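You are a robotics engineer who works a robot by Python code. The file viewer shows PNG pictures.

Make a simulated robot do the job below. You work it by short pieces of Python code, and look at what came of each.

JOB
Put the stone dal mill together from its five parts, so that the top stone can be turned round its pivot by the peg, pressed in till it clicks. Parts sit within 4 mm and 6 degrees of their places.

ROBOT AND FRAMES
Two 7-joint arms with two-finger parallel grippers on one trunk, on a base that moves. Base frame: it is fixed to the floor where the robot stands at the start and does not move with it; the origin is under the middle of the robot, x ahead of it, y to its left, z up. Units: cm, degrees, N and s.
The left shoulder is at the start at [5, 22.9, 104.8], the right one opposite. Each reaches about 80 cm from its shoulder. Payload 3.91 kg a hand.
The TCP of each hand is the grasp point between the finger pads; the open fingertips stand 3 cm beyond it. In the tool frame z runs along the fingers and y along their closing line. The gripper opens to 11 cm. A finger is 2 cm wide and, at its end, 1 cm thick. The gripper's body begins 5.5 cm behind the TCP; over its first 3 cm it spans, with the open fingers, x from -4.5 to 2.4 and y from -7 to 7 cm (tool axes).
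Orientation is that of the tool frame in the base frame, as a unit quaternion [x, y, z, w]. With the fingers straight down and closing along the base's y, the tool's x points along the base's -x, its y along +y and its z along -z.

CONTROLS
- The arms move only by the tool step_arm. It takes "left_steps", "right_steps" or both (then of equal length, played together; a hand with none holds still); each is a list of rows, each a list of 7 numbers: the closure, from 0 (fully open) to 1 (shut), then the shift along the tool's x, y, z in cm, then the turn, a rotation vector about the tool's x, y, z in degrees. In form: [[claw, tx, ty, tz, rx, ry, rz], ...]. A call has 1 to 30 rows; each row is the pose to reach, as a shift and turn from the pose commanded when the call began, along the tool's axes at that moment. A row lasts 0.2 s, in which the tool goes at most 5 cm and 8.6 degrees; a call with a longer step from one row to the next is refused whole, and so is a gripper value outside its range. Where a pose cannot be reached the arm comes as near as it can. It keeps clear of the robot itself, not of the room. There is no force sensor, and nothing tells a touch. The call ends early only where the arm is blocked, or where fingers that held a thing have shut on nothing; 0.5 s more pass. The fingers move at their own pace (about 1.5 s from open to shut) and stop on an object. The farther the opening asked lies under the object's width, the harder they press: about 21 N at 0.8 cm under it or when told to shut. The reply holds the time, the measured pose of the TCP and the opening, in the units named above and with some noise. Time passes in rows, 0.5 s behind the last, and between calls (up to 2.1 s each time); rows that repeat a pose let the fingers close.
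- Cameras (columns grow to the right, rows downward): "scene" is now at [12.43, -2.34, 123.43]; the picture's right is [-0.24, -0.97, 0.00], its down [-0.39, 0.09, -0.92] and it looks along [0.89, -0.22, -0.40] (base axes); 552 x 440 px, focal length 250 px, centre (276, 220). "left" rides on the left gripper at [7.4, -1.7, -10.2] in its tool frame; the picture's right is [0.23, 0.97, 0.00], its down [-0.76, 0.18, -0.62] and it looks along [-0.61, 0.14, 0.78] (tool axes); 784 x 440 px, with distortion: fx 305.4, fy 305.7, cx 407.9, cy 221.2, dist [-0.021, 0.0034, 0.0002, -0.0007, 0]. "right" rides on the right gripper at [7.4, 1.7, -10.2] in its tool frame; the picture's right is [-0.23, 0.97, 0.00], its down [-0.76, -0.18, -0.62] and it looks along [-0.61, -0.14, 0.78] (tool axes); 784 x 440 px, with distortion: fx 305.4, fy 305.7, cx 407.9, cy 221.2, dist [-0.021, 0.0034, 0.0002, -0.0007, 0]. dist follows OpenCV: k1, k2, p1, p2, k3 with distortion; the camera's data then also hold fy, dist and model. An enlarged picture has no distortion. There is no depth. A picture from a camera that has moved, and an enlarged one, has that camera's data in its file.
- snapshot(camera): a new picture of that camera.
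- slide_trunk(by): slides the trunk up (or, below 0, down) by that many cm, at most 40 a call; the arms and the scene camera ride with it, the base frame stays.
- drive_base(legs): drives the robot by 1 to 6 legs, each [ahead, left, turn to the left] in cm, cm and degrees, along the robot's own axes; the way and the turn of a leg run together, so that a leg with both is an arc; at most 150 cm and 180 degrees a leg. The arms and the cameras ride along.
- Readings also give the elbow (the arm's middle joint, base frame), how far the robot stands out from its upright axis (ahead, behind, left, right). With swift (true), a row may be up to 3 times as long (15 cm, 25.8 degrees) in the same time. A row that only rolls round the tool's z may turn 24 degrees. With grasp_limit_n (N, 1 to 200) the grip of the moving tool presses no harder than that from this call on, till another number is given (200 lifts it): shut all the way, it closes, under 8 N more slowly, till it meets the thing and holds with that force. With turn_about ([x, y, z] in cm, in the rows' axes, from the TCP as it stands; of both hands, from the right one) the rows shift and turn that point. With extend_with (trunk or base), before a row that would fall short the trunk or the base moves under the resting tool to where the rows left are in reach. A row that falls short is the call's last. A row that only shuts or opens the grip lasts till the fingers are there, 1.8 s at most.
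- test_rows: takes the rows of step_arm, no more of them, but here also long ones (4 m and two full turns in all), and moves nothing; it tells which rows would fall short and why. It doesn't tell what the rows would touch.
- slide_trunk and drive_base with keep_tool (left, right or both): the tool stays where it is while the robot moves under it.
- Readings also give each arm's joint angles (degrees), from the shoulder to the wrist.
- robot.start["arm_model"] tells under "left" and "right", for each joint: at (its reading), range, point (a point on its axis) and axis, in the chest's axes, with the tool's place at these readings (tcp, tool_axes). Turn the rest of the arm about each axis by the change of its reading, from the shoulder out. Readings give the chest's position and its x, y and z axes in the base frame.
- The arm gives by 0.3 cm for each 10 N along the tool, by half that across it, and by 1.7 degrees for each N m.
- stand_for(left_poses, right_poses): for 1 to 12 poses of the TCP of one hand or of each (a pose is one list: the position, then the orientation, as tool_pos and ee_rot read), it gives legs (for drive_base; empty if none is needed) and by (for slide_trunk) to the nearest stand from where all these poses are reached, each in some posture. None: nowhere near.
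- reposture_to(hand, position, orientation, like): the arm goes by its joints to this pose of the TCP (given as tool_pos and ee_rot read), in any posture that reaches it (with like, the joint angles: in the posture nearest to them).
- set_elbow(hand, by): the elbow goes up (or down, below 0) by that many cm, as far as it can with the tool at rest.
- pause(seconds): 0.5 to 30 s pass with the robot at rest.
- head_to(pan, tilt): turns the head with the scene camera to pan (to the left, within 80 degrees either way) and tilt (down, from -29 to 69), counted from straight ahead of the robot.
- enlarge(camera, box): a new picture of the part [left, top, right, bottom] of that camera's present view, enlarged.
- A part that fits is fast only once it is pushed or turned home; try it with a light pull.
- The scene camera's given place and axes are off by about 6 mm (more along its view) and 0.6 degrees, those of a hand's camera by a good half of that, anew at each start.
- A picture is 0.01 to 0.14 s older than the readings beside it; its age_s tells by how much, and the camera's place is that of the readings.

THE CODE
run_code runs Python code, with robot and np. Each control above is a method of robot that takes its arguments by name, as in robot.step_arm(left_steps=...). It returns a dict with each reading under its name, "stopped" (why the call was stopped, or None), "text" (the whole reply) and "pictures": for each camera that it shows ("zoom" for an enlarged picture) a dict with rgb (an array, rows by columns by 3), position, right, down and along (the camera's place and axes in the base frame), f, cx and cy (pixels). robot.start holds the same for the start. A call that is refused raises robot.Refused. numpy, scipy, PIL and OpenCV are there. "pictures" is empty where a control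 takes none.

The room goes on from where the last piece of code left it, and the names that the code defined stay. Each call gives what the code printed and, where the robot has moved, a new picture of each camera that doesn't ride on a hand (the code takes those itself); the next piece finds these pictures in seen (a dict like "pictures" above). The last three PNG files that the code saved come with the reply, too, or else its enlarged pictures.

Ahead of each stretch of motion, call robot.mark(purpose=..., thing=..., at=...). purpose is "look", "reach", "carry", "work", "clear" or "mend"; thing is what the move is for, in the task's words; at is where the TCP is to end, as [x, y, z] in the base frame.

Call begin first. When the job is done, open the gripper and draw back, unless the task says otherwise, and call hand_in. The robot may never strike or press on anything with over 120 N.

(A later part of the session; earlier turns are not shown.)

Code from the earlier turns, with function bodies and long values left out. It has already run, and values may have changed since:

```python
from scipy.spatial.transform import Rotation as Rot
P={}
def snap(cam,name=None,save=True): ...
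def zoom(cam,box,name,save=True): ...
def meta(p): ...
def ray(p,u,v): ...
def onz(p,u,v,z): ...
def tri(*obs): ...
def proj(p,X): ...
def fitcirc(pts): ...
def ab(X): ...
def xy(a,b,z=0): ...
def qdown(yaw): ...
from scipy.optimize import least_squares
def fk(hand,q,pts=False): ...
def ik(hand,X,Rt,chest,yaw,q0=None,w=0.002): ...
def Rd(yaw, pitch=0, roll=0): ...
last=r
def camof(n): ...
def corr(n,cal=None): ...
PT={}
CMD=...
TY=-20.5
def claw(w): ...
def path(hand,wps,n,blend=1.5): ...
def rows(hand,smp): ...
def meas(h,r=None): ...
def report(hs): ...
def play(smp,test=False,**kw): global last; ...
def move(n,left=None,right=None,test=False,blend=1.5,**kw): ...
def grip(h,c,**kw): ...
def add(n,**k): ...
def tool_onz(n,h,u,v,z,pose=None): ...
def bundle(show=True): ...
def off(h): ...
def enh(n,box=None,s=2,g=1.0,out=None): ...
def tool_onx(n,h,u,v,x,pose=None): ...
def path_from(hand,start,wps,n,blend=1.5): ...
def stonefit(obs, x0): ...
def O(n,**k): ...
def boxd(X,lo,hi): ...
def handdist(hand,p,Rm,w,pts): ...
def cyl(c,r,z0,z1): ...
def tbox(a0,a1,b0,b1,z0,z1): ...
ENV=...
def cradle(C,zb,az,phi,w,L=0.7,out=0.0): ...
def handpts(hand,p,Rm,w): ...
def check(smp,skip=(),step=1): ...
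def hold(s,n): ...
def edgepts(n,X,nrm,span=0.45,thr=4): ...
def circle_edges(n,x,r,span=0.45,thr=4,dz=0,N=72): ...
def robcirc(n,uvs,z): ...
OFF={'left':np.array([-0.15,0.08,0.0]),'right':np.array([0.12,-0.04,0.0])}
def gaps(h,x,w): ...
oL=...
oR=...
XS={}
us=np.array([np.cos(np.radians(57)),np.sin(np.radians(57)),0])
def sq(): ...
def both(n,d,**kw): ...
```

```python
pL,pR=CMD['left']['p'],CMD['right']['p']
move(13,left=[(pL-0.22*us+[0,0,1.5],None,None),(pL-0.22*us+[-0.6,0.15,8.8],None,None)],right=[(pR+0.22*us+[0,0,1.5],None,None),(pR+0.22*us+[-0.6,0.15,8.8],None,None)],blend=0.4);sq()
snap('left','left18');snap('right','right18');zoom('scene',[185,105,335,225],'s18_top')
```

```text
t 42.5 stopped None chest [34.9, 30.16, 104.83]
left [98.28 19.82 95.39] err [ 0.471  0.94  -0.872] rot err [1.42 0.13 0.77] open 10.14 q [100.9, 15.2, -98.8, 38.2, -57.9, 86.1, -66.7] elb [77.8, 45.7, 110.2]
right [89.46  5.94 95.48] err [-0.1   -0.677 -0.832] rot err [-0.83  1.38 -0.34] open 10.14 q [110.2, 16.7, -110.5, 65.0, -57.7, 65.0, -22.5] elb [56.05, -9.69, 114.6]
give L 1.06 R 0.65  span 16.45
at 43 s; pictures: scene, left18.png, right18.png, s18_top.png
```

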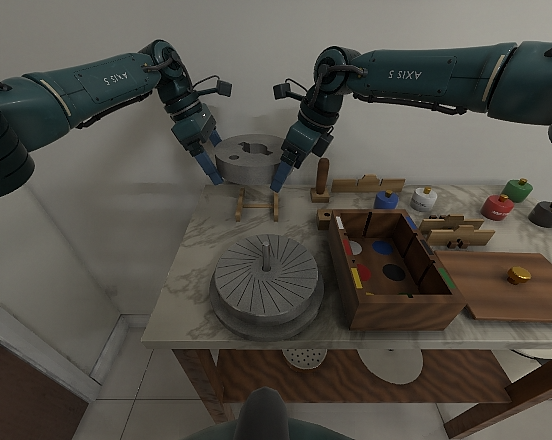

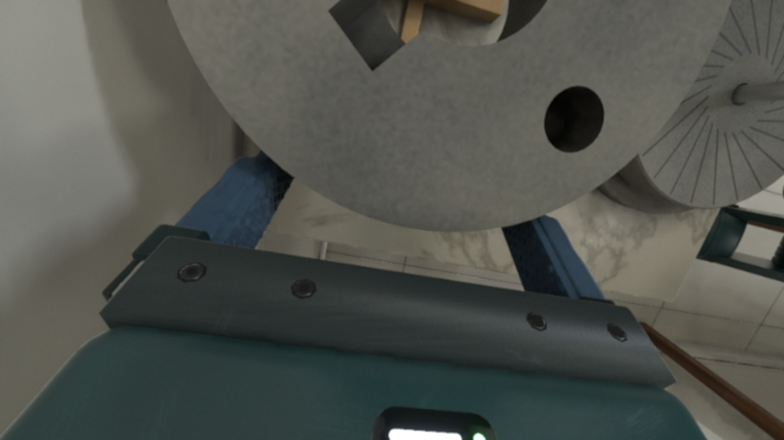

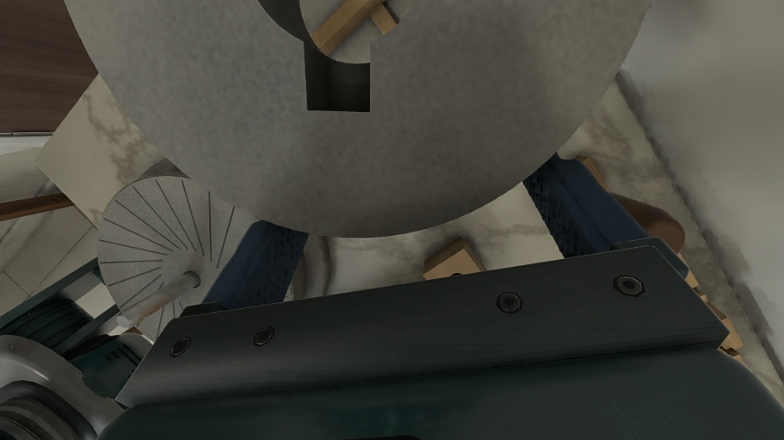

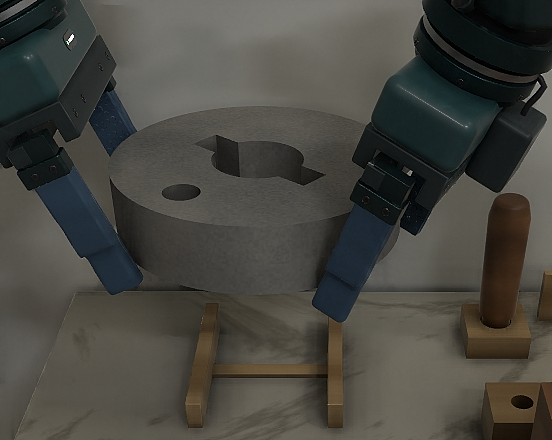

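```python
def rigid(C0,wps,n,blend=1.0):
    CMD['obj']=dict(p=np.array(C0,float),R=np.eye(3),c=0.0)
    s=path('obj',[(p,Rm,None) for p,Rm in wps],n,blend);del CMD['obj']
    return {h:[(p+Rm@(CMD[h]['p']-C0),Rm@CMD[h]['R'],CMD[h]['c']) for p,Rm,_ in s] for h in ['left','right']}
Rz=lambda a:Rot.from_euler('z',a,degrees=True).as_matrix()
C0=np.array([95.2,11.88,93.8])
smp=rigid(C0,[(np.array([89.5,13.3,94.4]),Rz(5.5)),(np.array([72.5,17.4,94.4]),Rz(22)),(np.array([72.5,17.4,90.2]),Rz(22))],30,blend=0.6)
check(smp,skip=('stone',),step=2)
play(smp,test=True)
```

```text
0 [('l', [84.9, 51.9, 96.3], 'base', ('f1', 12.2)), ('r', [81.5, 37.5, 96.3], 'peg', ('f1', 5.2))] hands ('cam', 1.2)
2 [('l', [84.3, 51.9, 96.3], 'base', ('f1', 11.7)), ('r', [81.0, 37.4, 96.4], 'peg', ('f1', 5.4))] hands ('cam', 1.2)
4 [('l', [83.0, 51.7, 96.4], 'base', ('f1', 10.8)), ('r', [80.0, 37.3, 96.5], 'peg', ('f1', 5.8))] hands ('cam', 1.2)
6 [('l', [81.1, 51.5, 96.6], 'base', ('f1', 9.7)), ('r', [78.5, 37.0, 96.7], 'peg', ('f1', 6.6))] hands ('cam', 1.2)
8 [('l', [78.7, 51.3, 96.8], 'base', ('f1', 8.4)), ('r', [76.6, 36.6, 96.9], 'base', ('f2', 6.8))] hands ('cam', 1.2)
10 [('l', [75.9, 50.9, 96.9], 'base', ('f1', 7.3)), ('r', [74.4, 36.2, 96.9], 'base', ('f2', 6.8))] hands ('cam', 1.2)
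12 [('l', [72.9, 50.5, 96.9], 'base', ('f1', 6.8)), ('r', [72.0, 35.8, 96.9], 'piv', ('f2', 4.9))] hands ('cam', 1.2)
14 [('l', [69.7, 50.1, 96.9], 'piv', ('f1', 4.9)), ('r', [69.5, 35.3, 96.9], 'piv', ('f2', 3.5))] hands ('cam', 1.2)
16 [('l', [66.5, 49.7, 96.9], 'piv', ('f1', 4.0)), ('r', [67.0, 34.9, 96.9], 'piv', ('f2', 3.7))] hands ('cam', 1.2)
18 [('l', [63.4, 49.3, 96.9], 'piv', ('f1', 4.3)), ('r', [64.7, 34.5, 96.9], 'piv', ('f2', 4.7))] hands ('cam', 1.2)
20 [('l', [60.7, 48.9, 96.9], 'piv', ('f1', 5.7)), ('r', [62.5, 34.2, 96.9], 'box', ('f1', 6.1))] hands ('cam', 1.2)
22 [('l', [59.1, 48.6, 96.2], 'base', ('f2', 6.1)), ('r', [61.2, 34.0, 96.2], 'box', ('f1', 5.7))] hands ('cam', 1.2)
24 [('l', [59.0, 48.6, 94.5], 'base', ('f1', 4.4)), ('r', [61.2, 34.0, 94.6], 'base', ('f1', 4.5))] hands ('cam', 1.2)
26 [('l', [59.0, 48.6, 93.3], 'base', ('f1', 3.3)), ('r', [61.2, 34.0, 93.4], 'base', ('f1', 3.4))] hands ('cam', 1.2)
28 [('l', [59.0, 48.6, 92.7], 'base', ('f1', 2.7)), ('r', [61.2, 34.0, 92.8], 'base', ('f1', 2.8))] hands ('cam', 1.2)
every row is in reach
at 43 s; pictures: scene
```

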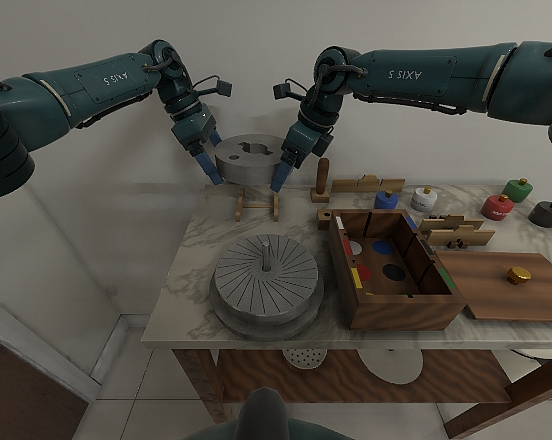

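```python
play(smp);sq()
snap('left','left19');snap('right','right19');zoom('scene',[185,195,345,323],'s19_top')
```

```text
t 48.8 stopped None chest [34.84, 30.24, 104.82]
left [72.3  25.66 91.98] err [ 0.003  0.792 -0.682] rot err [2.13 0.85 0.81] open 10.17 q [117.9, 45.2, -110.4, 127.6, -78.0, 57.0, 11.4] elb [74.16, 62.06, 115.04]
right [69.06  9.56 92.32] err [-0.182 -0.847 -0.392] rot err [-1.52  1.36 -0.99] open 10.31 q [117.9, 40.6, -112.7, 117.1, -65.4, 56.5, -18.1] elb [45.85, -18.43, 115.79]
give L 0.73 R 0.85  span 16.43
at 49 s; pictures: scene, left19.png, right19.png, s19_top.png
```

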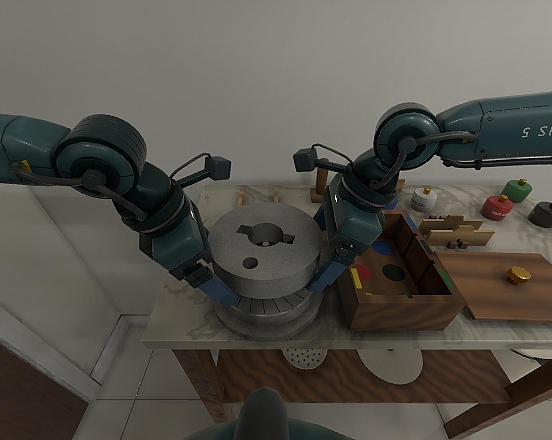

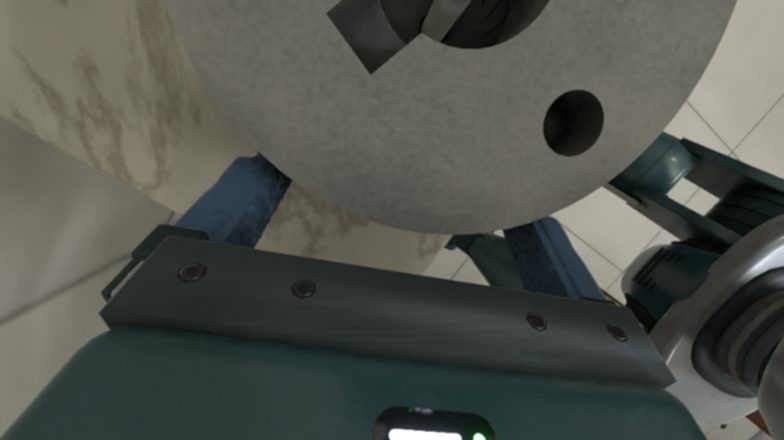

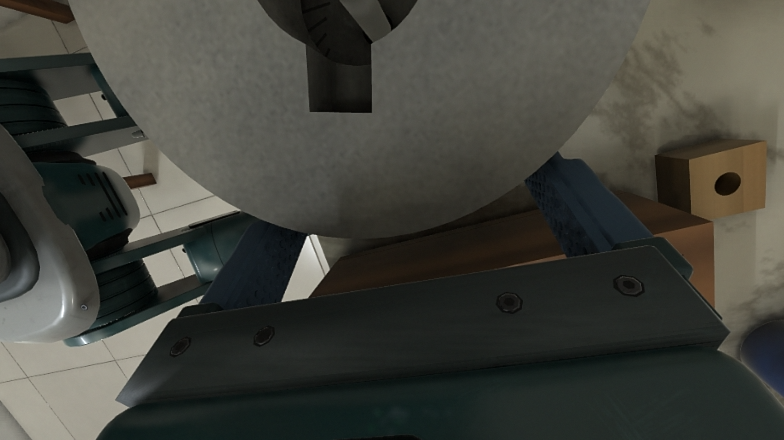

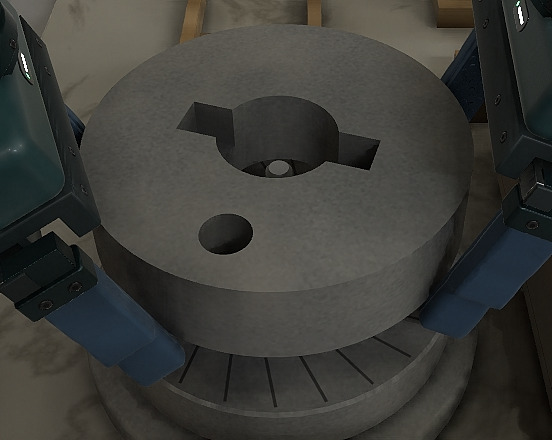

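```python
oL=O('left19',A=(371,74),B=(326,14),H=(573.5,122.5),eye=[(470,48.5),(520,33)],rim=[(167,10),(208,100),(310,193),(440,234),(560,213),(680,112),(733,10)])
oR=O('right19',C=(309,111.5),D=(372,113),c=(305.5,43),d=(372,43),eye=[(262,8),(412,8)],rim=[(72,15),(112,105),(230,207),(360,238),(480,208),(592,110),(646,10)])
oS=O('s19_top',A=(176,129),B=(193,101),C=(372,170),D=(380,139),H=(225.5,234),c=(329,160.5),d=(339,131),eye=[(277,95.5),(216,143),(275,178.5)],rim=[(80,165),(275,24),(473,155),(275,293),(140,252),(420,245),(160,54),(400,56)])
for n,o in [('left',oL),('right',oR),('scene',oS)]:
    x,e=stonefit(o,[72.5,17.4,94,52,0,0]);print(n,x,e,gaps(n,x,last[n+'_opening']) if n!='scene' else '')
print('all',stonefit(oL+oR+oS,[72.5,17.4,94,52,0,0]))
print('pivot top by scene',onz(corr('s19_top'),279,168,92.65))
print('base rim by scene',[ (np.linalg.norm(onz(corr('s19_top'),u,v,86.93)[:2]-PT['socket'][:2])).round(2) for u,v in [(200,399),(275,411),(380,390),(425,350)]])
zoom('left',[360,0,560,112],'l19_piv',False);zoom('right',[250,0,450,112],'r19_piv',False);enh('l19_piv',s=1,g=.7);enh('r19_piv',s=1,g=.7)
```

```text
left [72.604 16.969 94.541 52.003  1.523 -0.536] 0.123 [(0.12, 1.24), (0.21, 1.23)]
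right [72.518 17.239 94.336 51.879  1.344  1.465] 0.15 [(-0.14, 0.49), (-0.24, 0.69)]
scene [72.907 17.449 94.401 52.876  1.144 -0.431] 0.177 
all (array([72.668, 17.273, 94.549, 51.78 ,  1.421,  0.13 ]), np.float64(0.393))
pivot top by scene [72.601 17.543 92.65 ]
base rim by scene [np.float64(8.48), np.float64(8.38), np.float64(8.61), np.float64(8.47)]
at 49 s; pictures: l19_piv_e.png, r19_piv_e.png
```

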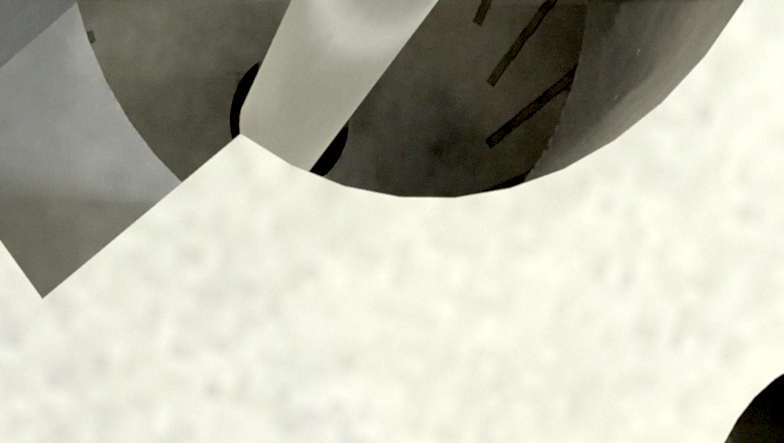

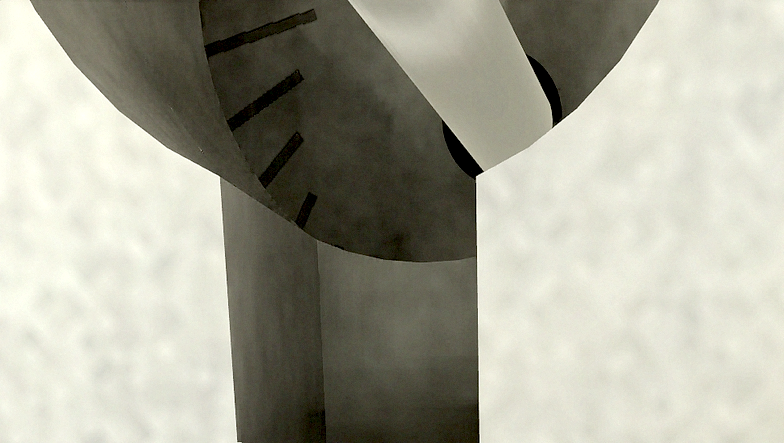

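```python
print('L socket',fitcirc([onz(corr('l19_piv'),u,v,86.95) for u,v in [(259,62),(236,92),(230,118),(233,138),(348,128),(341,155),(323,175)]]))
print('R socket',fitcirc([onz(corr('r19_piv'),u,v,86.95) for u,v in [(528,55),(552,76),(562,105),(561,122),(442,122),(452,154),(476,177)]]))
```

```text
L socket (array([72.257, 17.086]), np.float64(0.7829978031615067), np.float64(0.011002512686532406))
R socket (array([72.296, 17.357]), np.float64(0.779439994420827), np.float64(0.016074220799313976))
at 49 s; pictures: none, as the robot has not moved
```

```python
C0=np.array([72.5,17.2,90.42]);ax=np.array([np.cos(np.radians(52)),np.sin(np.radians(52)),0])
Rl_=Rot.from_rotvec(-np.radians(1.3)*ax).as_matrix()
play(rigid(C0,[(C0+[-0.21,0.06,-2.5],Rl_)],7));sq()
snap('left','left20',False);snap('right','right20',False);zoom('scene',[185,205,345,333],'s20_top')
zoom('left',[300,0,620,180],'l20_piv');zoom('right',[200,0,460,146],'r20_piv')
```

```text
t 50.6 stopped None chest [34.84, 30.25, 104.83]
left [72.14 25.84 89.63] err [ 0.092  0.882 -0.421] rot err [1.78 0.74 0.98] open 10.17 q [115.2, 45.7, -112.7, 129.6, -84.9, 53.6, 14.1] elb [74.33, 62.19, 114.26]
right [68.97  9.72 89.75] err [-0.021 -0.779 -0.498] rot err [-1.11  1.6  -1.36] open 10.31 q [115.8, 40.4, -114.9, 118.8, -70.3, 53.0, -15.9] elb [46.13, -18.16, 114.88]
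give L 0.83 R 0.75  span 16.43
at 51 s; pictures: scene, s20_top.png, l20_piv.png, r20_piv.png
```

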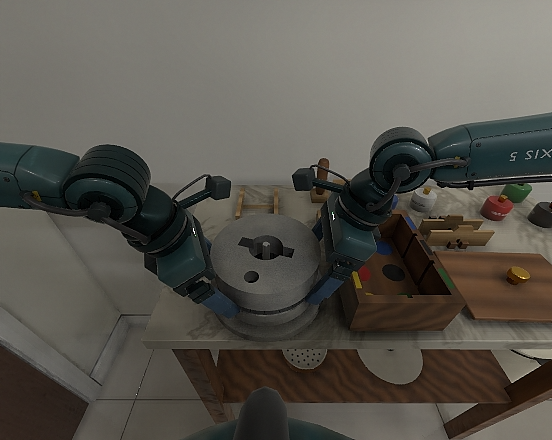

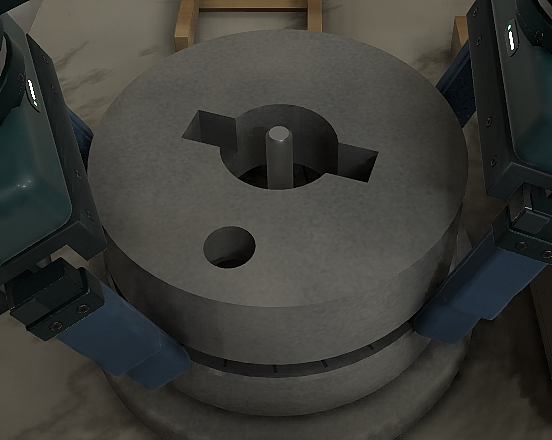

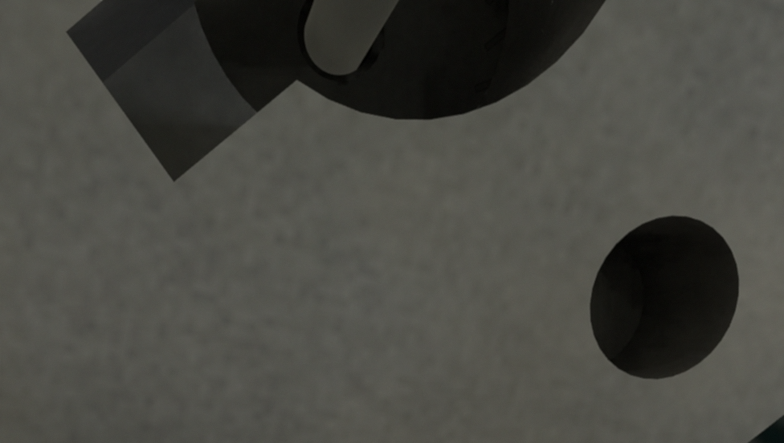

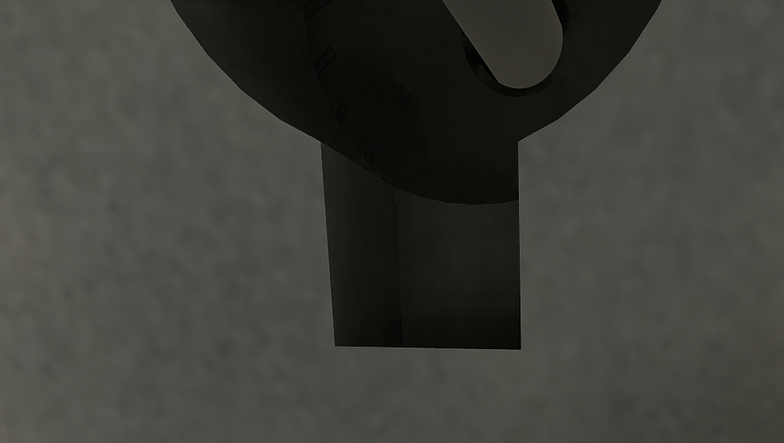

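```python
oL2=[('left20',)+o[1:] for o in oL];oR2=[('right20',)+o[1:] for o in oR]
oS=O('s20_top',A=(181,138),B=(198,109),C=(370,182),D=(378,151),H=(229.5,247),c=(329,171.5),d=(338,141),eye=[(279,104),(219.5,152),(277,190)],rim=[(89,175),(275,30),(468,165),(278,308),(140,262),(420,254),(160,63),(400,64)])
for n,o in [('left',oL2),('right',oR2),('scene',oS)]:
    x,e=stonefit(o,[72.5,17.4,92,52,0,0]);print(n,x,e)
print('L socket',fitcirc([onz(corr('l20_piv'),u,v,86.95) for u,v in [(305,4),(297,33),(309,69),(336,82),(370,66),(384,30)]]))
print('R socket',fitcirc([onz(corr('r20_piv'),u,v,86.95) for u,v in [(463,36),(474,73),(515,97),(555,78),(570,35),(560,3)]]))
print('pivot top by scene',onz(corr('s20_top'),279,133,92.65))
```

```text
left [72.342 17.064 92.22  51.802  0.031 -0.34 ] 0.123
right [72.329 17.416 92.005 51.756  0.357  1.43 ] 0.151
scene [72.599 17.547 91.956 52.429  0.569 -0.825] 0.153
L socket (array([72.3  , 17.037]), np.float64(0.7822399112447561), np.float64(0.023499732328035372))
R socket (array([72.31 , 17.422]), np.float64(0.7652107304832009), np.float64(0.01372943290862505))
pivot top by scene [72.65  17.534 92.65 ]
at 51 s; pictures: none, as the robot has not moved
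```

```python
u=CMD['left']['p']-CMD['right']['p'];u[2]=0;u/=np.linalg.norm(u)
dirv=lambda a:np.array([np.cos(np.radians(a)),np.sin(np.radians(a)),0])
uL,uR=dirv(112+TY),dirv(-93+TY)
pL,pR=CMD['left']['p'],CMD['right']['p']
move(14,left=[(pL+0.7*u+[0,0,-0.3],None,None),(pL+0.9*u+0.6*uL+[0,0,-0.6],None,None)],right=[(pR-0.7*u+[0,0,-0.3],None,None),(pR-0.9*u+0.5*uR+[0,0,-0.65],None,None)],blend=0.1);sq()
snap('left','left21');snap('right','right21');zoom('scene',[185,205,345,333],'s21_top')
```

```text
t 53.8 stopped None chest [34.71, 30.24, 104.89]
left [72.01 26.51 89.46] err [-0.208  0.071  0.009] rot err [ 0.06  0.08 -0.06] open 9.93 q [114.6, 48.6, -112.9, 131.0, -86.4, 52.4, 12.2] elb [73.97, 63.55, 113.32]
right [68.72  9.13 89.65] err [ 0.114 -0.03   0.052] rot err [ 0.01 -0.05 -0.21] open 10.0 q [115.2, 42.8, -114.8, 119.8, -71.0, 52.0, -18.3] elb [45.6, -19.19, 114.33]
give L -0.02 R -0.01  span 17.69
at 54 s; pictures: scene, left21.png, right21.png, s21_top.png
```

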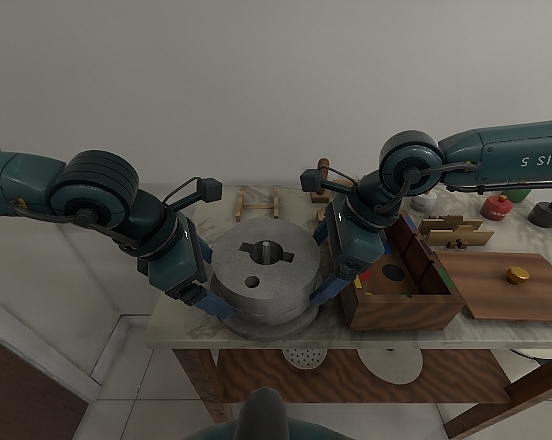

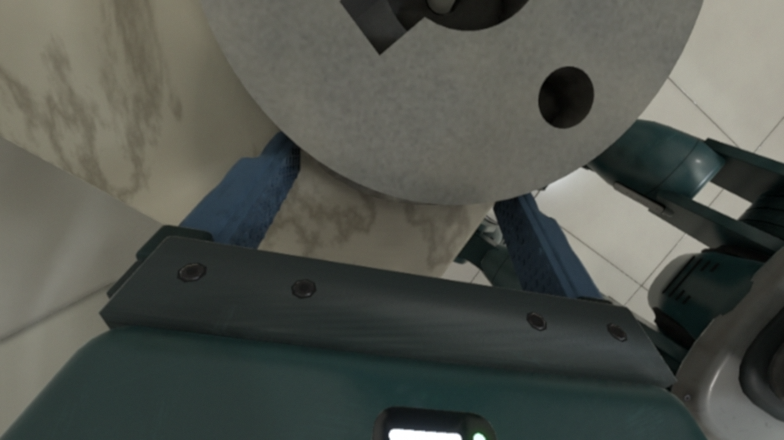

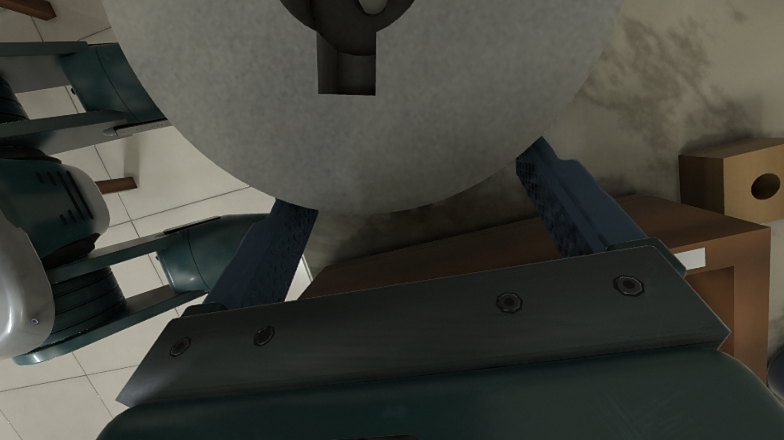

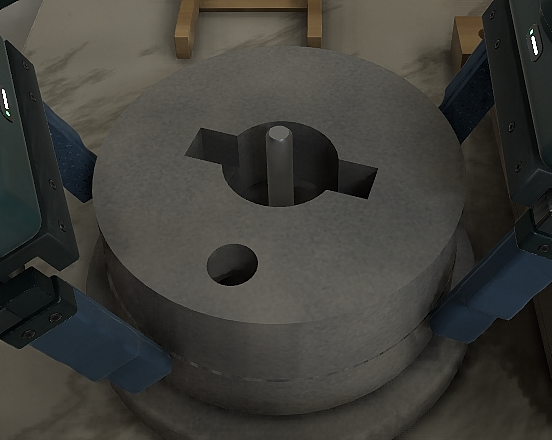

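```python
oL=O('left21',A=(381,55),B=(340,1),H=(566,97.5),eye=[(470,31),(515,14)],rim=[(203,10),(250,100),(320,165),(450,205),(560,178),(650,104),(698,15)])
oR=O('right21',C=(318.5,94),D=(375.5,95.5),c=(317,31),d=(376,31.5),eye=[(285,8),(410,8)],rim=[(105,15),(150,103),(240,183),(360,213),(480,180),(578,95),(620,15)])
oS=O('s21_top',A=(184,156),B=(201,127),C=(369,199),D=(378,168),H=(232,265),c=(329,188.5),d=(339,158.5),eye=[(280,121),(222,170),(279,207)],rim=[(93,190),(278,46),(466,182),(280,324),(140,275),(420,270),(160,82),(400,80)])
for n,o in [('left',oL),('right',oR),('scene',oS)]:
    x,e=stonefit(o,[72.5,17.4,91,52,0,0]);print(n,x,e)
zoom('left',[340,0,540,112],'l21_piv',False);zoom('right',[250,0,450,112],'r21_piv',False);enh('l21_piv',s=1,g=.6);enh('r21_piv',s=1,g=.6)
print('pivot top by scene',onz(corr('s21_top'),279,133,92.65))
```

```text
left [72.215 17.079 91.015 52.12  -0.531 -0.34 ] 0.073
right [72.209 17.189 90.903 51.921  0.045  0.234] 0.098
scene [72.519 17.533 90.877 52.404  0.29  -0.529] 0.13
pivot top by scene [72.632 17.539 92.65 ]
at 54 s; pictures: l21_piv_e.png, r21_piv_e.png
```

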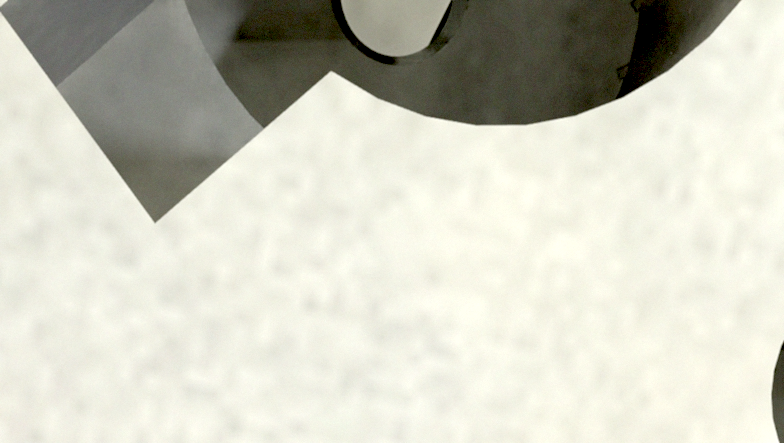

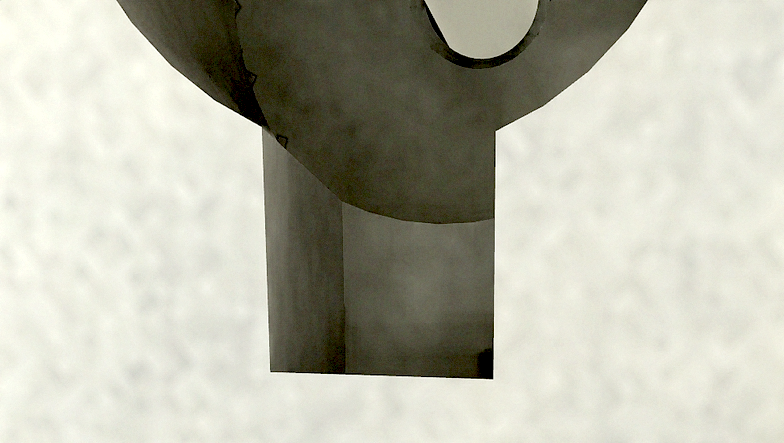

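```python
def cfix(n,uvs,z,r,c0):
    pts=np.array([onz(corr(n),u,v,z) for u,v in uvs])[:,:2]
    return least_squares(lambda x:np.linalg.norm(pts-x,axis=1)-r,c0).x
print('L socket',cfix('l21_piv',[(331,2),(350,43),(395,65),(447,47),(469,3)],86.97,0.78,[72.3,17.05]),'eye',cfix('l21_piv',[(184,2),(215,68),(262,128),(638,5),(634,55),(622,93)],86.97,2.63,[72.3,17.05]))
print('R socket',cfix('r21_piv',[(411,3),(430,48),(480,70),(530,47),(548,3)],86.92,0.78,[72.3,17.3]),'eye',cfix('r21_piv',[(235,3),(245,80),(287,152),(343,201),(430,224),(493,219)],86.92,2.63,[72.3,17.3]))
for n,uv in [('right9',(33.5,124.5)),('r3_bar',(347,257.5)),('r_bar',(321,327))]: print(n,onz(corr(n),*uv,85.3))
print(tri((corr('right9'),33.5,124.5),(corr('r3_bar'),347,257.5),(corr('r_bar'),321,327)))
cs=[onz(corr('r_bar'),u,v,85.3) for u,v in [(439,273),(393,231),(211,379),(258,415)]];print(np.array(cs))
d=(cs[2]+cs[3]-cs[0]-cs[1])/2;print(np.linalg.norm(d),np.degrees(np.arctan2(d[1],d[0])))
chest=np.array(last['chest position']);q=last['right_joint angles']
for X,yaw in [([46.8,-42,87],-67),([46.8,-42,98],-67),([72.3,17.3,94],52),([72.3,17.3,94],-128),([72.3,17.3,99],-128),([60,-12,99],-97)]:
    print(X,yaw,*ik('right',np.array(X),Rd(yaw),chest,-20.1,q))
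```

```text
L socket [72.271 17.138] eye [72.128 16.706]
R socket [72.314 17.208] eye [72.277 17.568]
right9 [ 46.908 -41.352  85.3  ]
r3_bar [ 46.945 -41.221  85.3  ]
r_bar [ 46.493 -41.675  85.3  ]
(array([ 46.76, -42.07,  84.67]), [0.05, 0.06, 0.01])
[[ 45.695 -37.516  85.3  ]
 [ 44.201 -38.153  85.3  ]
 [ 47.327 -45.778  85.3  ]
 [ 48.807 -45.108  85.3  ]]
8.223042175051543 -67.70817736775986
[46.8, -42, 87] -67 [  77.   88.  -74.   73.  -91.   92. -148.] 0.0 23.0
[46.8, -42, 98] -67 [ 120.   84. -100.   68.  -95.  109. -150.] 0.0 6.0
[72.3, 17.3, 94] 52 [ 105.   15.  -92.   99.  -76.   90. -168.] 0.0 4.0
[72.3, 17.3, 94] -128 [ 115.   13. -103.   99.  -67.   80.    8.] 0.0 35.0
[72.3, 17.3, 99] -128 [ 121.   13. -102.   95.  -60.   84.    5.] 0.0 31.0
[60, -12, 99] -97 [ 126.   68. -107.  114.  -71.   99.  -57.] 0.0 16.0
at 54 s; pictures: none, as the robot has not moved
```

```python
ENV['stone']=np.concatenate([cyl([72.3,17.3],r,86.93,90.93) for r in (8.5,7,5.5,4,2.7)])
pL,pR=CMD['left']['p'],CMD['right']['p']
Rb=Rd(-67.7);BAR=np.array([46.8,-41.95])
sL=path('left',[(pL+1.5*uL+[0,0,6],None,None),(xy(54,65,102),Rd(TY-5),None)],28,blend=1.5)
sR=path('right',[(pR+1.2*uR+[0,0,7],None,None),(np.array([60,-12,98.5]),Rd(-95,-14),claw(7)),(np.r_[BAR,91.3]-OFF['right'],Rb,claw(5))],28,blend=2)
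check({'left':sL,'right':sR},step=2)
play({'left':sL,'right':sR},test=True)
```

```text
0 [('l', [58.4, 50.1, 89.7], 'stone', ('f1', 0.2)), ('r', [61.1, 32.6, 89.8], 'stone', ('f1', 0.1))] hands ('cam', 4.1)
2 [('l', [58.2, 50.5, 91.4], 'stone', ('f1', 0.5)), ('r', [61.0, 32.3, 91.3], 'stone', ('f1', 0.2))] hands ('cam', 4.8)
4 [('l', [57.9, 51.3, 94.5], 'stone', ('f1', 1.6)), ('r', [61.0, 31.7, 94.2], 'stone', ('f2', 1.1))] hands ('cam', 6.2)
6 [('l', [57.6, 52.3, 95.9], 'stone', ('f2', 3.3)), ('r', [60.9, 29.3, 96.6], 'box', ('f2', 3.6))] hands ('cam', 9.3)
8 [('l', [57.2, 53.6, 96.5], 'stone', ('f2', 4.1)), ('r', [60.8, 24.0, 97.3], 'box', ('f2', 4.3))] hands ('cam', 15.0)
10 [('l', [56.8, 55.1, 97.2], 'stone', ('f2', 4.9)), ('r', [60.6, 17.7, 97.8], 'box', ('f2', 4.9))] hands ('cam', 21.1)
12 [('l', [56.3, 56.7, 98.0], 'stone', ('f2', 5.8)), ('r', [60.4, 10.9, 98.3], 'box', ('f1', 5.7))] hands ('cam', 28.3)
14 [('l', [55.9, 58.4, 98.8], 'stone', ('f2', 6.7)), ('r', [60.1, 4.1, 97.2], 'box', ('f1', 7.9))] hands ('cam', 36.4)
16 [('l', [55.4, 60.0, 99.6], 'stone', ('f2', 7.8)), ('r', [59.6, -2.6, 95.8], 'box', ('f1', 13.2))] hands ('cam', 45.0)
18 [('l', [55.0, 61.5, 100.3], 'stone', ('f2', 9.1)), ('r', [59.3, -8.7, 94.4], 'box', ('cam', 18.0))] hands ('body', 52.9)
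20 [('l', [54.6, 62.8, 100.9], 'stone', ('f2', 10.3)), ('r', [58.9, -14.0, 93.3], 'box', ('cam', 20.7))] hands ('body', 59.2)
22 [('l', [54.3, 63.9, 101.5], 'stone', ('f2', 11.4)), ('r', [58.7, -18.2, 92.3], 'box', ('cam', 23.6))] hands ('body', 64.4)
24 [('l', [54.1, 64.6, 101.8], 'stone', ('f2', 12.2)), ('r', [58.5, -21.2, 91.7], 'box', ('cam', 25.8))] hands ('body', 68.0)
26 [('l', [54.0, 65.0, 102.0], 'stone', ('f2', 12.7)), ('r', [58.4, -22.7, 91.3], 'box', ('cam', 27.1))] hands ('body', 69.6)
every row is in reach
at 54 s; pictures: scene
```

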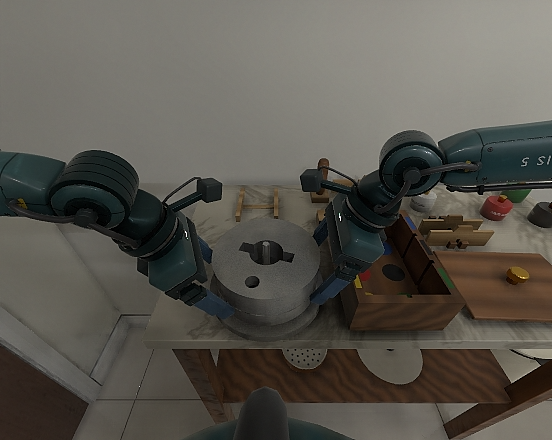

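```python
sL=path('left',[(pL+0.8*uL+[0,0,1.2],None,0.0),(pL+2.2*uL+[0,0,6.5],None,None),(xy(54,65,102),Rd(TY-5),None)],29,blend=1.2)
sR=path('right',[(pR+0.5*uR+[0,0,1.2],None,0.0),(pR+1.9*uR+[0,0,7],None,None),(np.array([60,-12,98.5]),Rd(-95,-14),claw(7)),(np.r_[BAR,91.3]-OFF['right'],Rb,claw(5))],29,blend=1.6)
sL=[(p,Rm,0.0) for p,Rm,_ in sL];sR=[(p,Rm,0.0 if i<5 else c_) for i,(p,Rm,c_) in enumerate(sR)]
robot.mark(purpose='reach',thing='wooden crossbar of the top stone',at=[46.8,-42.0,86.3])
play({'left':sL,'right':sR})
snap('left','left22');snap('right','right22');zoom('scene',[205,205,330,305],'s22_top')
```

```text
t 60.0 stopped None chest [34.76, 30.15, 104.77]
left [ 73.28  42.1  101.97] err [-0.064  0.128 -0.03 ] rot err [0.03 0.11 0.32] open 10.95 q [124.1, 63.6, -93.8, 125.1, -61.6, 102.9, -120.9] elb [68.79, 70.66, 113.22]
right [ 46.84 -42.06  91.46] err [ 0.16 -0.15  0.16] rot err [ 0.03 -0.16 -0.28] open 5.08 q [115.5, 87.8, -106.1, 72.4, -91.8, 99.1, -147.8] elb [23.69, -23.22, 105.74]
at 60 s; pictures: scene, left22.png, right22.png, s22_top.png
```

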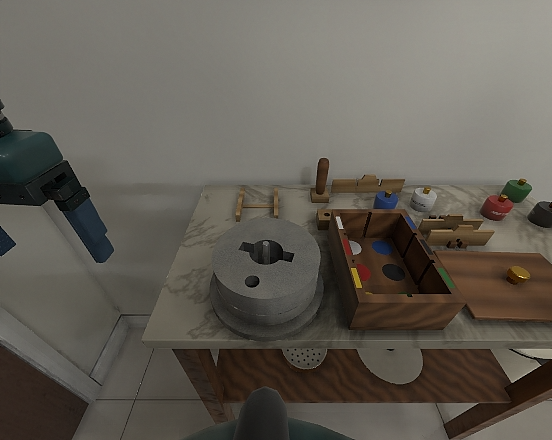

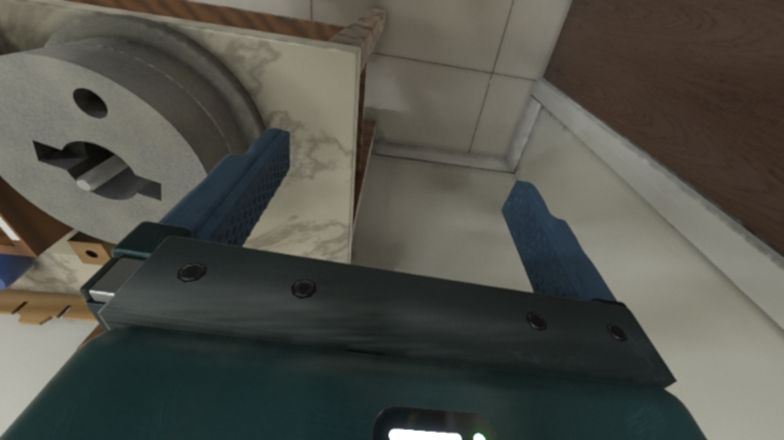

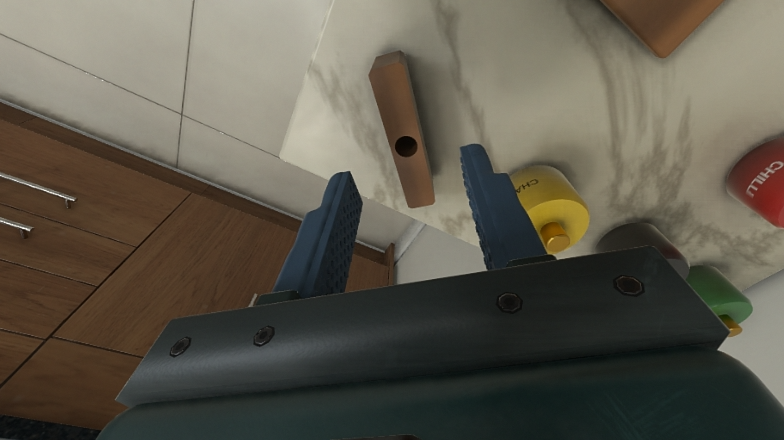

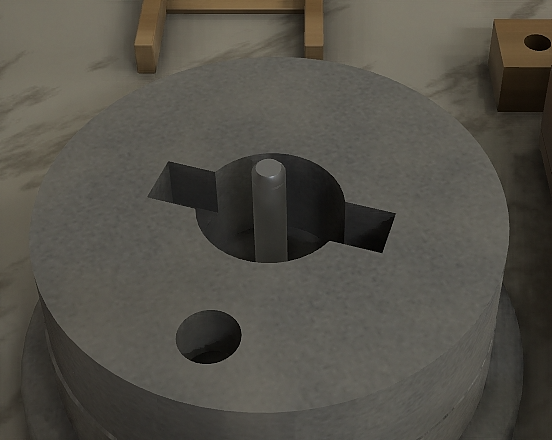

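```python
zoom('right',[240,40,560,220],'r22_bar');enh('r22_bar',[290,10,510,430],2,1)
```

```text
at 60 s; pictures: r22_bar.png, r22_bar_e.png
```

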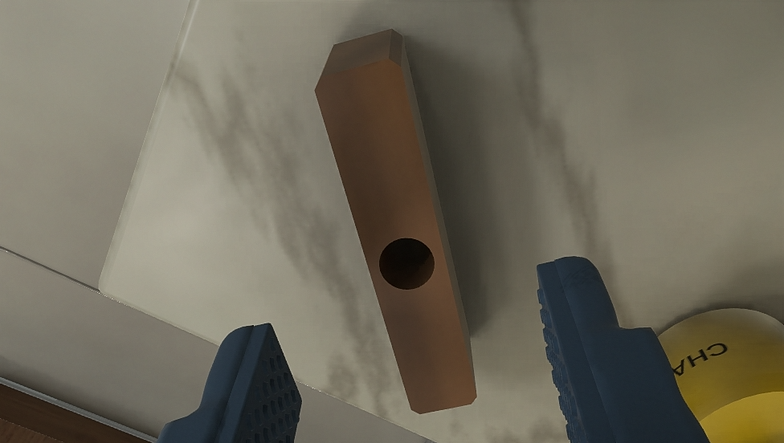

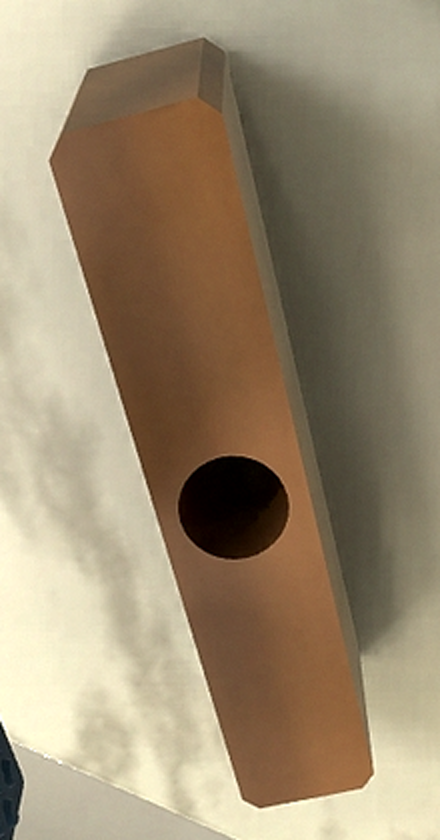

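```python
pb=corr('r22_bar')
print(tri((pb,406.7,263.7),(corr('right9'),33.5,124.5),(corr('r3_bar'),347,257.5)), tri((pb,406.7,263.7),(corr('r_bar'),321,327)))
for z in (84.5,84.8,85.1):
    n1,n2,f1,f2=[onz(pb,u,v,z) for u,v in [(315,90.5),(400.5,66.5),(412,409.5),(476.5,397)]]
    e1=(onz(pb,321,77,z)+onz(pb,389,59,z))/2;e2=(onz(pb,420,414,z)+onz(pb,472,404,z))/2
    d=(f1+f2-n1-n2)/2
    print(z,'ctr',(n1+n2+f1+f2)/4,'len',np.linalg.norm(e2-e1).round(2),'w',np.linalg.norm(n1-n2).round(2),np.linalg.norm(f1-f2).round(2),'dir',np.degrees(np.arctan2(d[1],d[0])).round(1),'hole',fitcirc([onz(pb,u,v,z) for u,v in [(379,264),(406,238),(434.5,264),(407,289.5)]]))
    t=onz(pb,389,59,z);print('   bottom z',min(np.arange(80,84,.02),key=lambda zz:np.linalg.norm(onz(pb,392,29,zz)[:2]-t[:2])).round(2))
```

```text
(array([ 46.65, -42.53,  84.29]), [0.01, 0.07, 0.07]) (array([ 46.66, -42.15,  84.8 ]), [0.15, 0.15])
84.5 ctr [ 46.628 -42.448  84.5  ] len 8.95 w 1.86 1.84 dir -67.4 hole (array([ 46.625, -42.453]), np.float64(0.6741697823536228), np.float64(0.0030066762847283934))
   bottom z 81.04
84.8 ctr [ 46.607 -42.312  84.8  ] len 8.79 w 1.83 1.8 dir -67.4 hole (array([ 46.604, -42.318]), np.float64(0.6621874849485766), np.float64(0.002953237390979524))
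   bottom z 81.4
85.1 ctr [ 46.586 -42.177  85.1  ] len 8.64 w 1.8 1.77 dir -67.4 hole (array([ 46.583, -42.182]), np.float64(0.6502051875387034), np.float64(0.002899798492419614))
   bottom z 81.76
at 60 s; pictures: none, as the robot has not moved
```

```python
move(6,right=[(np.array([46.59,-42.19,86.4])-[0.14,-0.1,0.1],Rd(-67.2),claw(3.6))])
grip('right',1.0)
zoom('right',[240,60,580,251],'r23_bar');POSE23=meas('right')
```

```text
t 61.5 stopped None chest [34.71, 30.42, 104.83]
right [ 46.67 -42.08  88.06] err [0.22 0.01 1.76] rot err [-0.03 -1.91 -0.21] open 3.54 q [110.8, 89.0, -107.5, 72.7, -89.4, 92.0, -149.0] elb [23.62, -23.18, 104.94]
t 62.5 stopped None chest [34.85, 30.6, 104.72]
right [ 47.44 -41.77  88.13] err [0.99 0.32 1.83] rot err [ 0.13 -2.29  0.04] open 0.0 q [110.7, 88.6, -107.4, 72.9, -88.8, 91.6, -148.6] elb [23.52, -22.93, 105.09]
at 63 s; pictures: scene, r23_bar.png
```

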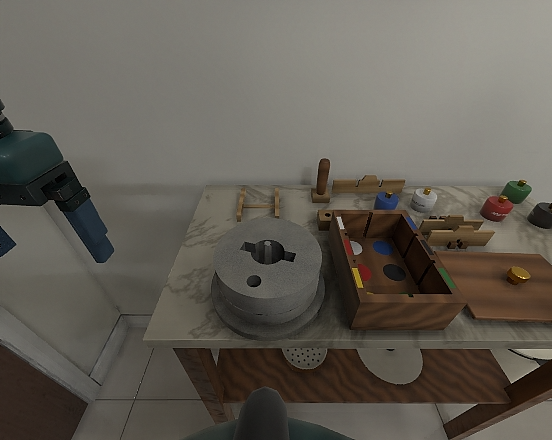

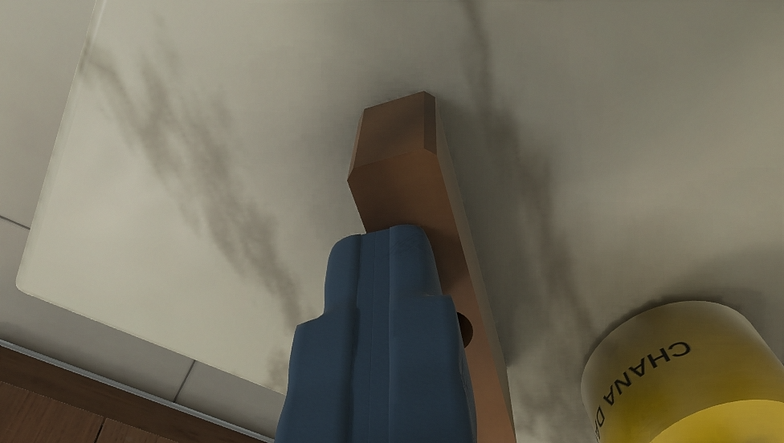

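```python
print(last['text'])
p2=corr('r23_bar')
print(meta(P['r22_bar']));print(meta(P['r23_bar']))
print('near corners then',onz(pb,315,90.5,85.1),onz(pb,400.5,66.5,85.1),'bottom',onz(pb,392,29,81.76))
print('near corners now',onz(p2,347,181,85.1),onz(p2,437,156,85.1),'bottom',onz(p2,425,91,81.76))
print('table corner then',onz(pb,99,290,81.76),'now',onz(p2,16,287,81.76))
print('jar edge then',onz(pb,735,308,83),'now',onz(p2,700,301,83))
print('in tool',tool_onz('r23_bar','right',347,181,3),tool_onz('r23_bar','right',437,156,3),tool_onz('r23_bar','right',473,328,3))
snap('right','right23')
```

```text
t: 62.5
left_tool_pos: [73.32, 42.32, 101.83]
left_ee_rot: [0.219, 0.976, -0.001, -0.002]
left_opening: 10.95
left_joint angles: [124.1, 63.7, -93.8, 125.2, -61.6, 102.9, -120.8]
left_elbow: [68.79, 70.66, 113.22]
right_tool_pos: [47.44, -41.77, 88.13]
right_ee_rot: [0.553, 0.833, 0.012, 0.016]
right_opening: 0.0
right_joint angles: [110.7, 88.6, -107.4, 72.9, -88.8, 91.6, -148.6]
right_elbow: [23.52, -22.93, 105.09]
right joints allow a turn about the tool's z of: [320.0, -20.0]
trunk travel left (down, up): [-26.8, 23.5]
robot x, y, heading: [35.06, 30.22, -20.3]
stands out: [42.1, 29.5, 56.2, 69.0]
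chest position: [34.85, 30.6, 104.72]
chest axes: [[0.9391, -0.3437, 0.0013], [0.3437, 0.9391, -0.004], [0.0001, 0.0042, 1.0]]
head pan, tilt: [-0.1, 40.0]
{'position': array([ 45.55, -34.58, 101.61]), 'right': array([0.988, 0.157, 0.003]), 'down': array([ 0.121, -0.772,  0.624]), 'along': array([ 0.1  , -0.616, -0.781]), 'f': 738.9, 'cx': 410.8, 'cy': 444.9, 'age_s': 0.107}
{'position': array([ 45.73, -34.44,  98.28]), 'right': array([0.985, 0.167, 0.039]), 'down': array([ 0.106, -0.772,  0.626]), 'along': array([ 0.135, -0.613, -0.779]), 'f': 696.1, 'cx': 386.4, 'cy': 373.3, 'age_s': 0.102}
near corners then [ 44.178 -38.721  85.1  ] [ 45.835 -38.022  85.1  ] bottom [ 45.601 -37.921  81.76 ]
near corners now [ 46.314 -40.136  85.1  ] [ 47.95  -39.392  85.1  ] bottom [ 47.962 -39.171  81.76 ]
table corner then [ 38.117 -45.805  81.76 ] now [ 38.174 -45.731  81.76 ]
jar edge then [ 55.922 -43.058  83.   ] now [ 55.943 -42.955  83.   ]
in tool [ 1.978 -0.519  3.   ] [2.055 1.279 3.   ] [-2.033  1.312  3.   ]
at 63 s; pictures: right23.png
```

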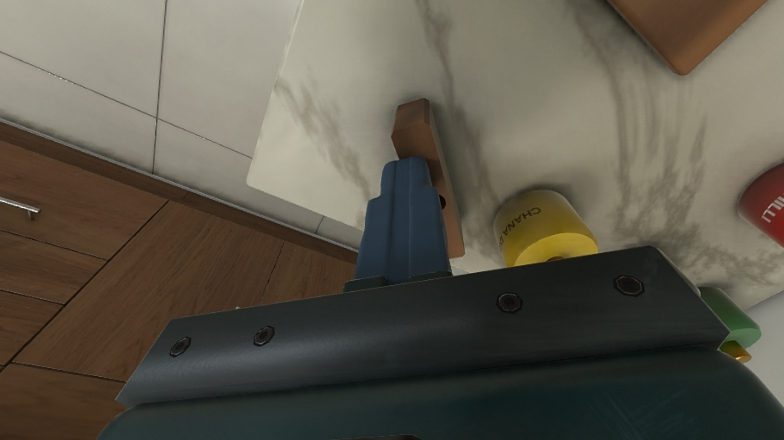

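```python
robot.mark(purpose='mend',thing='wooden crossbar of the top stone',at=[48.8,-43.5,86.4])
c=CMD['right']
s=path('right',[(np.array([47.2,-41.75,88.0]),None,1.0),(np.array([47.3,-41.8,89.6]),None,1.0),(np.array([48.65,-43.45,90.2]),Rd(-66.3),1.0)],9,blend=0.4)
s=[(p,Rm,1.0 if p[2]<89.3 else claw(6)) for p,Rm,_ in s]
play({'right':s})
zoom('right',[240,40,560,220],'r24_bar');enh('r24_bar',[290,10,510,443],2,1)
```

```text
t 64.7 stopped None chest [34.68, 30.27, 104.72]
right [ 48.86 -43.5   90.28] err [ 0.21 -0.05  0.08] rot err [ 0.16  0.03 -0.13] open 6.03 q [110.5, 82.7, -105.5, 65.2, -89.6, 95.5, -151.4] elb [26.4, -23.59, 106.27]
at 65 s; pictures: scene, r24_bar.png, r24_bar_e.png
```

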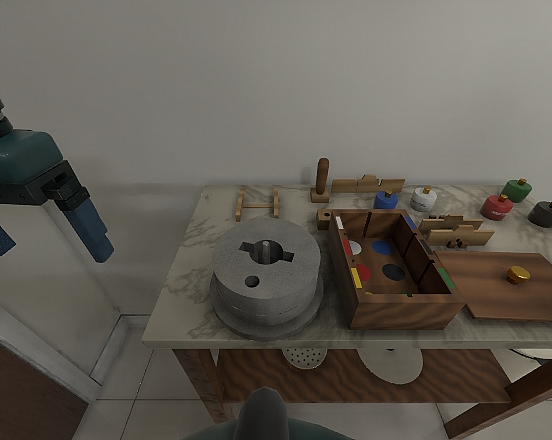

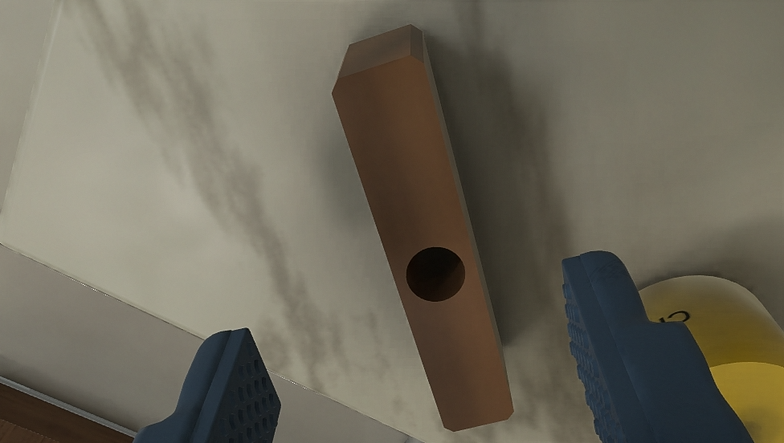

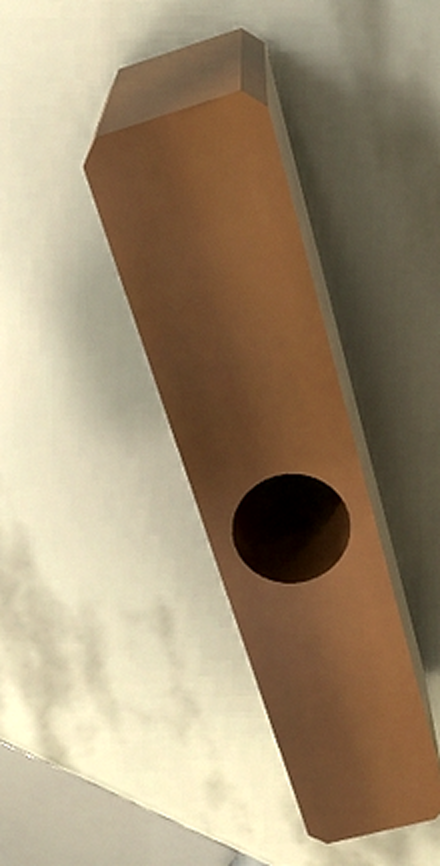

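```python
pb=corr('r24_bar');z=85.1
n1,n2,f1,f2=[onz(pb,u,v,z) for u,v in [(331.5,93),(423,62),(444.5,427),(513,412)]]
d=(f1+f2-n1-n2)/2;ctr=(n1+n2+f1+f2)/4;yw=np.degrees(np.arctan2(d[1],d[0]))
print(ctr,yw,np.linalg.norm(d),fitcirc([onz(pb,u,v,z) for u,v in [(406,274),(436,247),(465,273),(436,301.5)]]))
robot.mark(purpose='reach',thing='wooden crossbar of the top stone',at=[float(ctr[0]),float(ctr[1]),86.4])
move(5,right=[(np.r_[ctr[:2],86.4]-[0.17,-0.07,0.08],Rd(yw+0.15),claw(5.2))])
zoom('right',[240,60,580,251],'r25_bar')
```

```text
[ 49.143 -43.188  85.1  ] -63.48357384821518 8.281820855634585 (array([ 49.15, -43.2 ]), np.float64(0.6493904132228316), np.float64(0.0017528317731976273))
t 66.2 stopped None chest [34.67, 30.27, 104.72]
right [ 49.08 -43.31  86.33] err [ 0.107 -0.192  0.01 ] rot err [ 0.16  0.04 -0.01] open 5.22 q [105.5, 83.1, -107.1, 66.6, -87.6, 89.2, -153.5] elb [26.2, -23.4, 105.89]
at 66 s; pictures: scene, r25_bar.png
```

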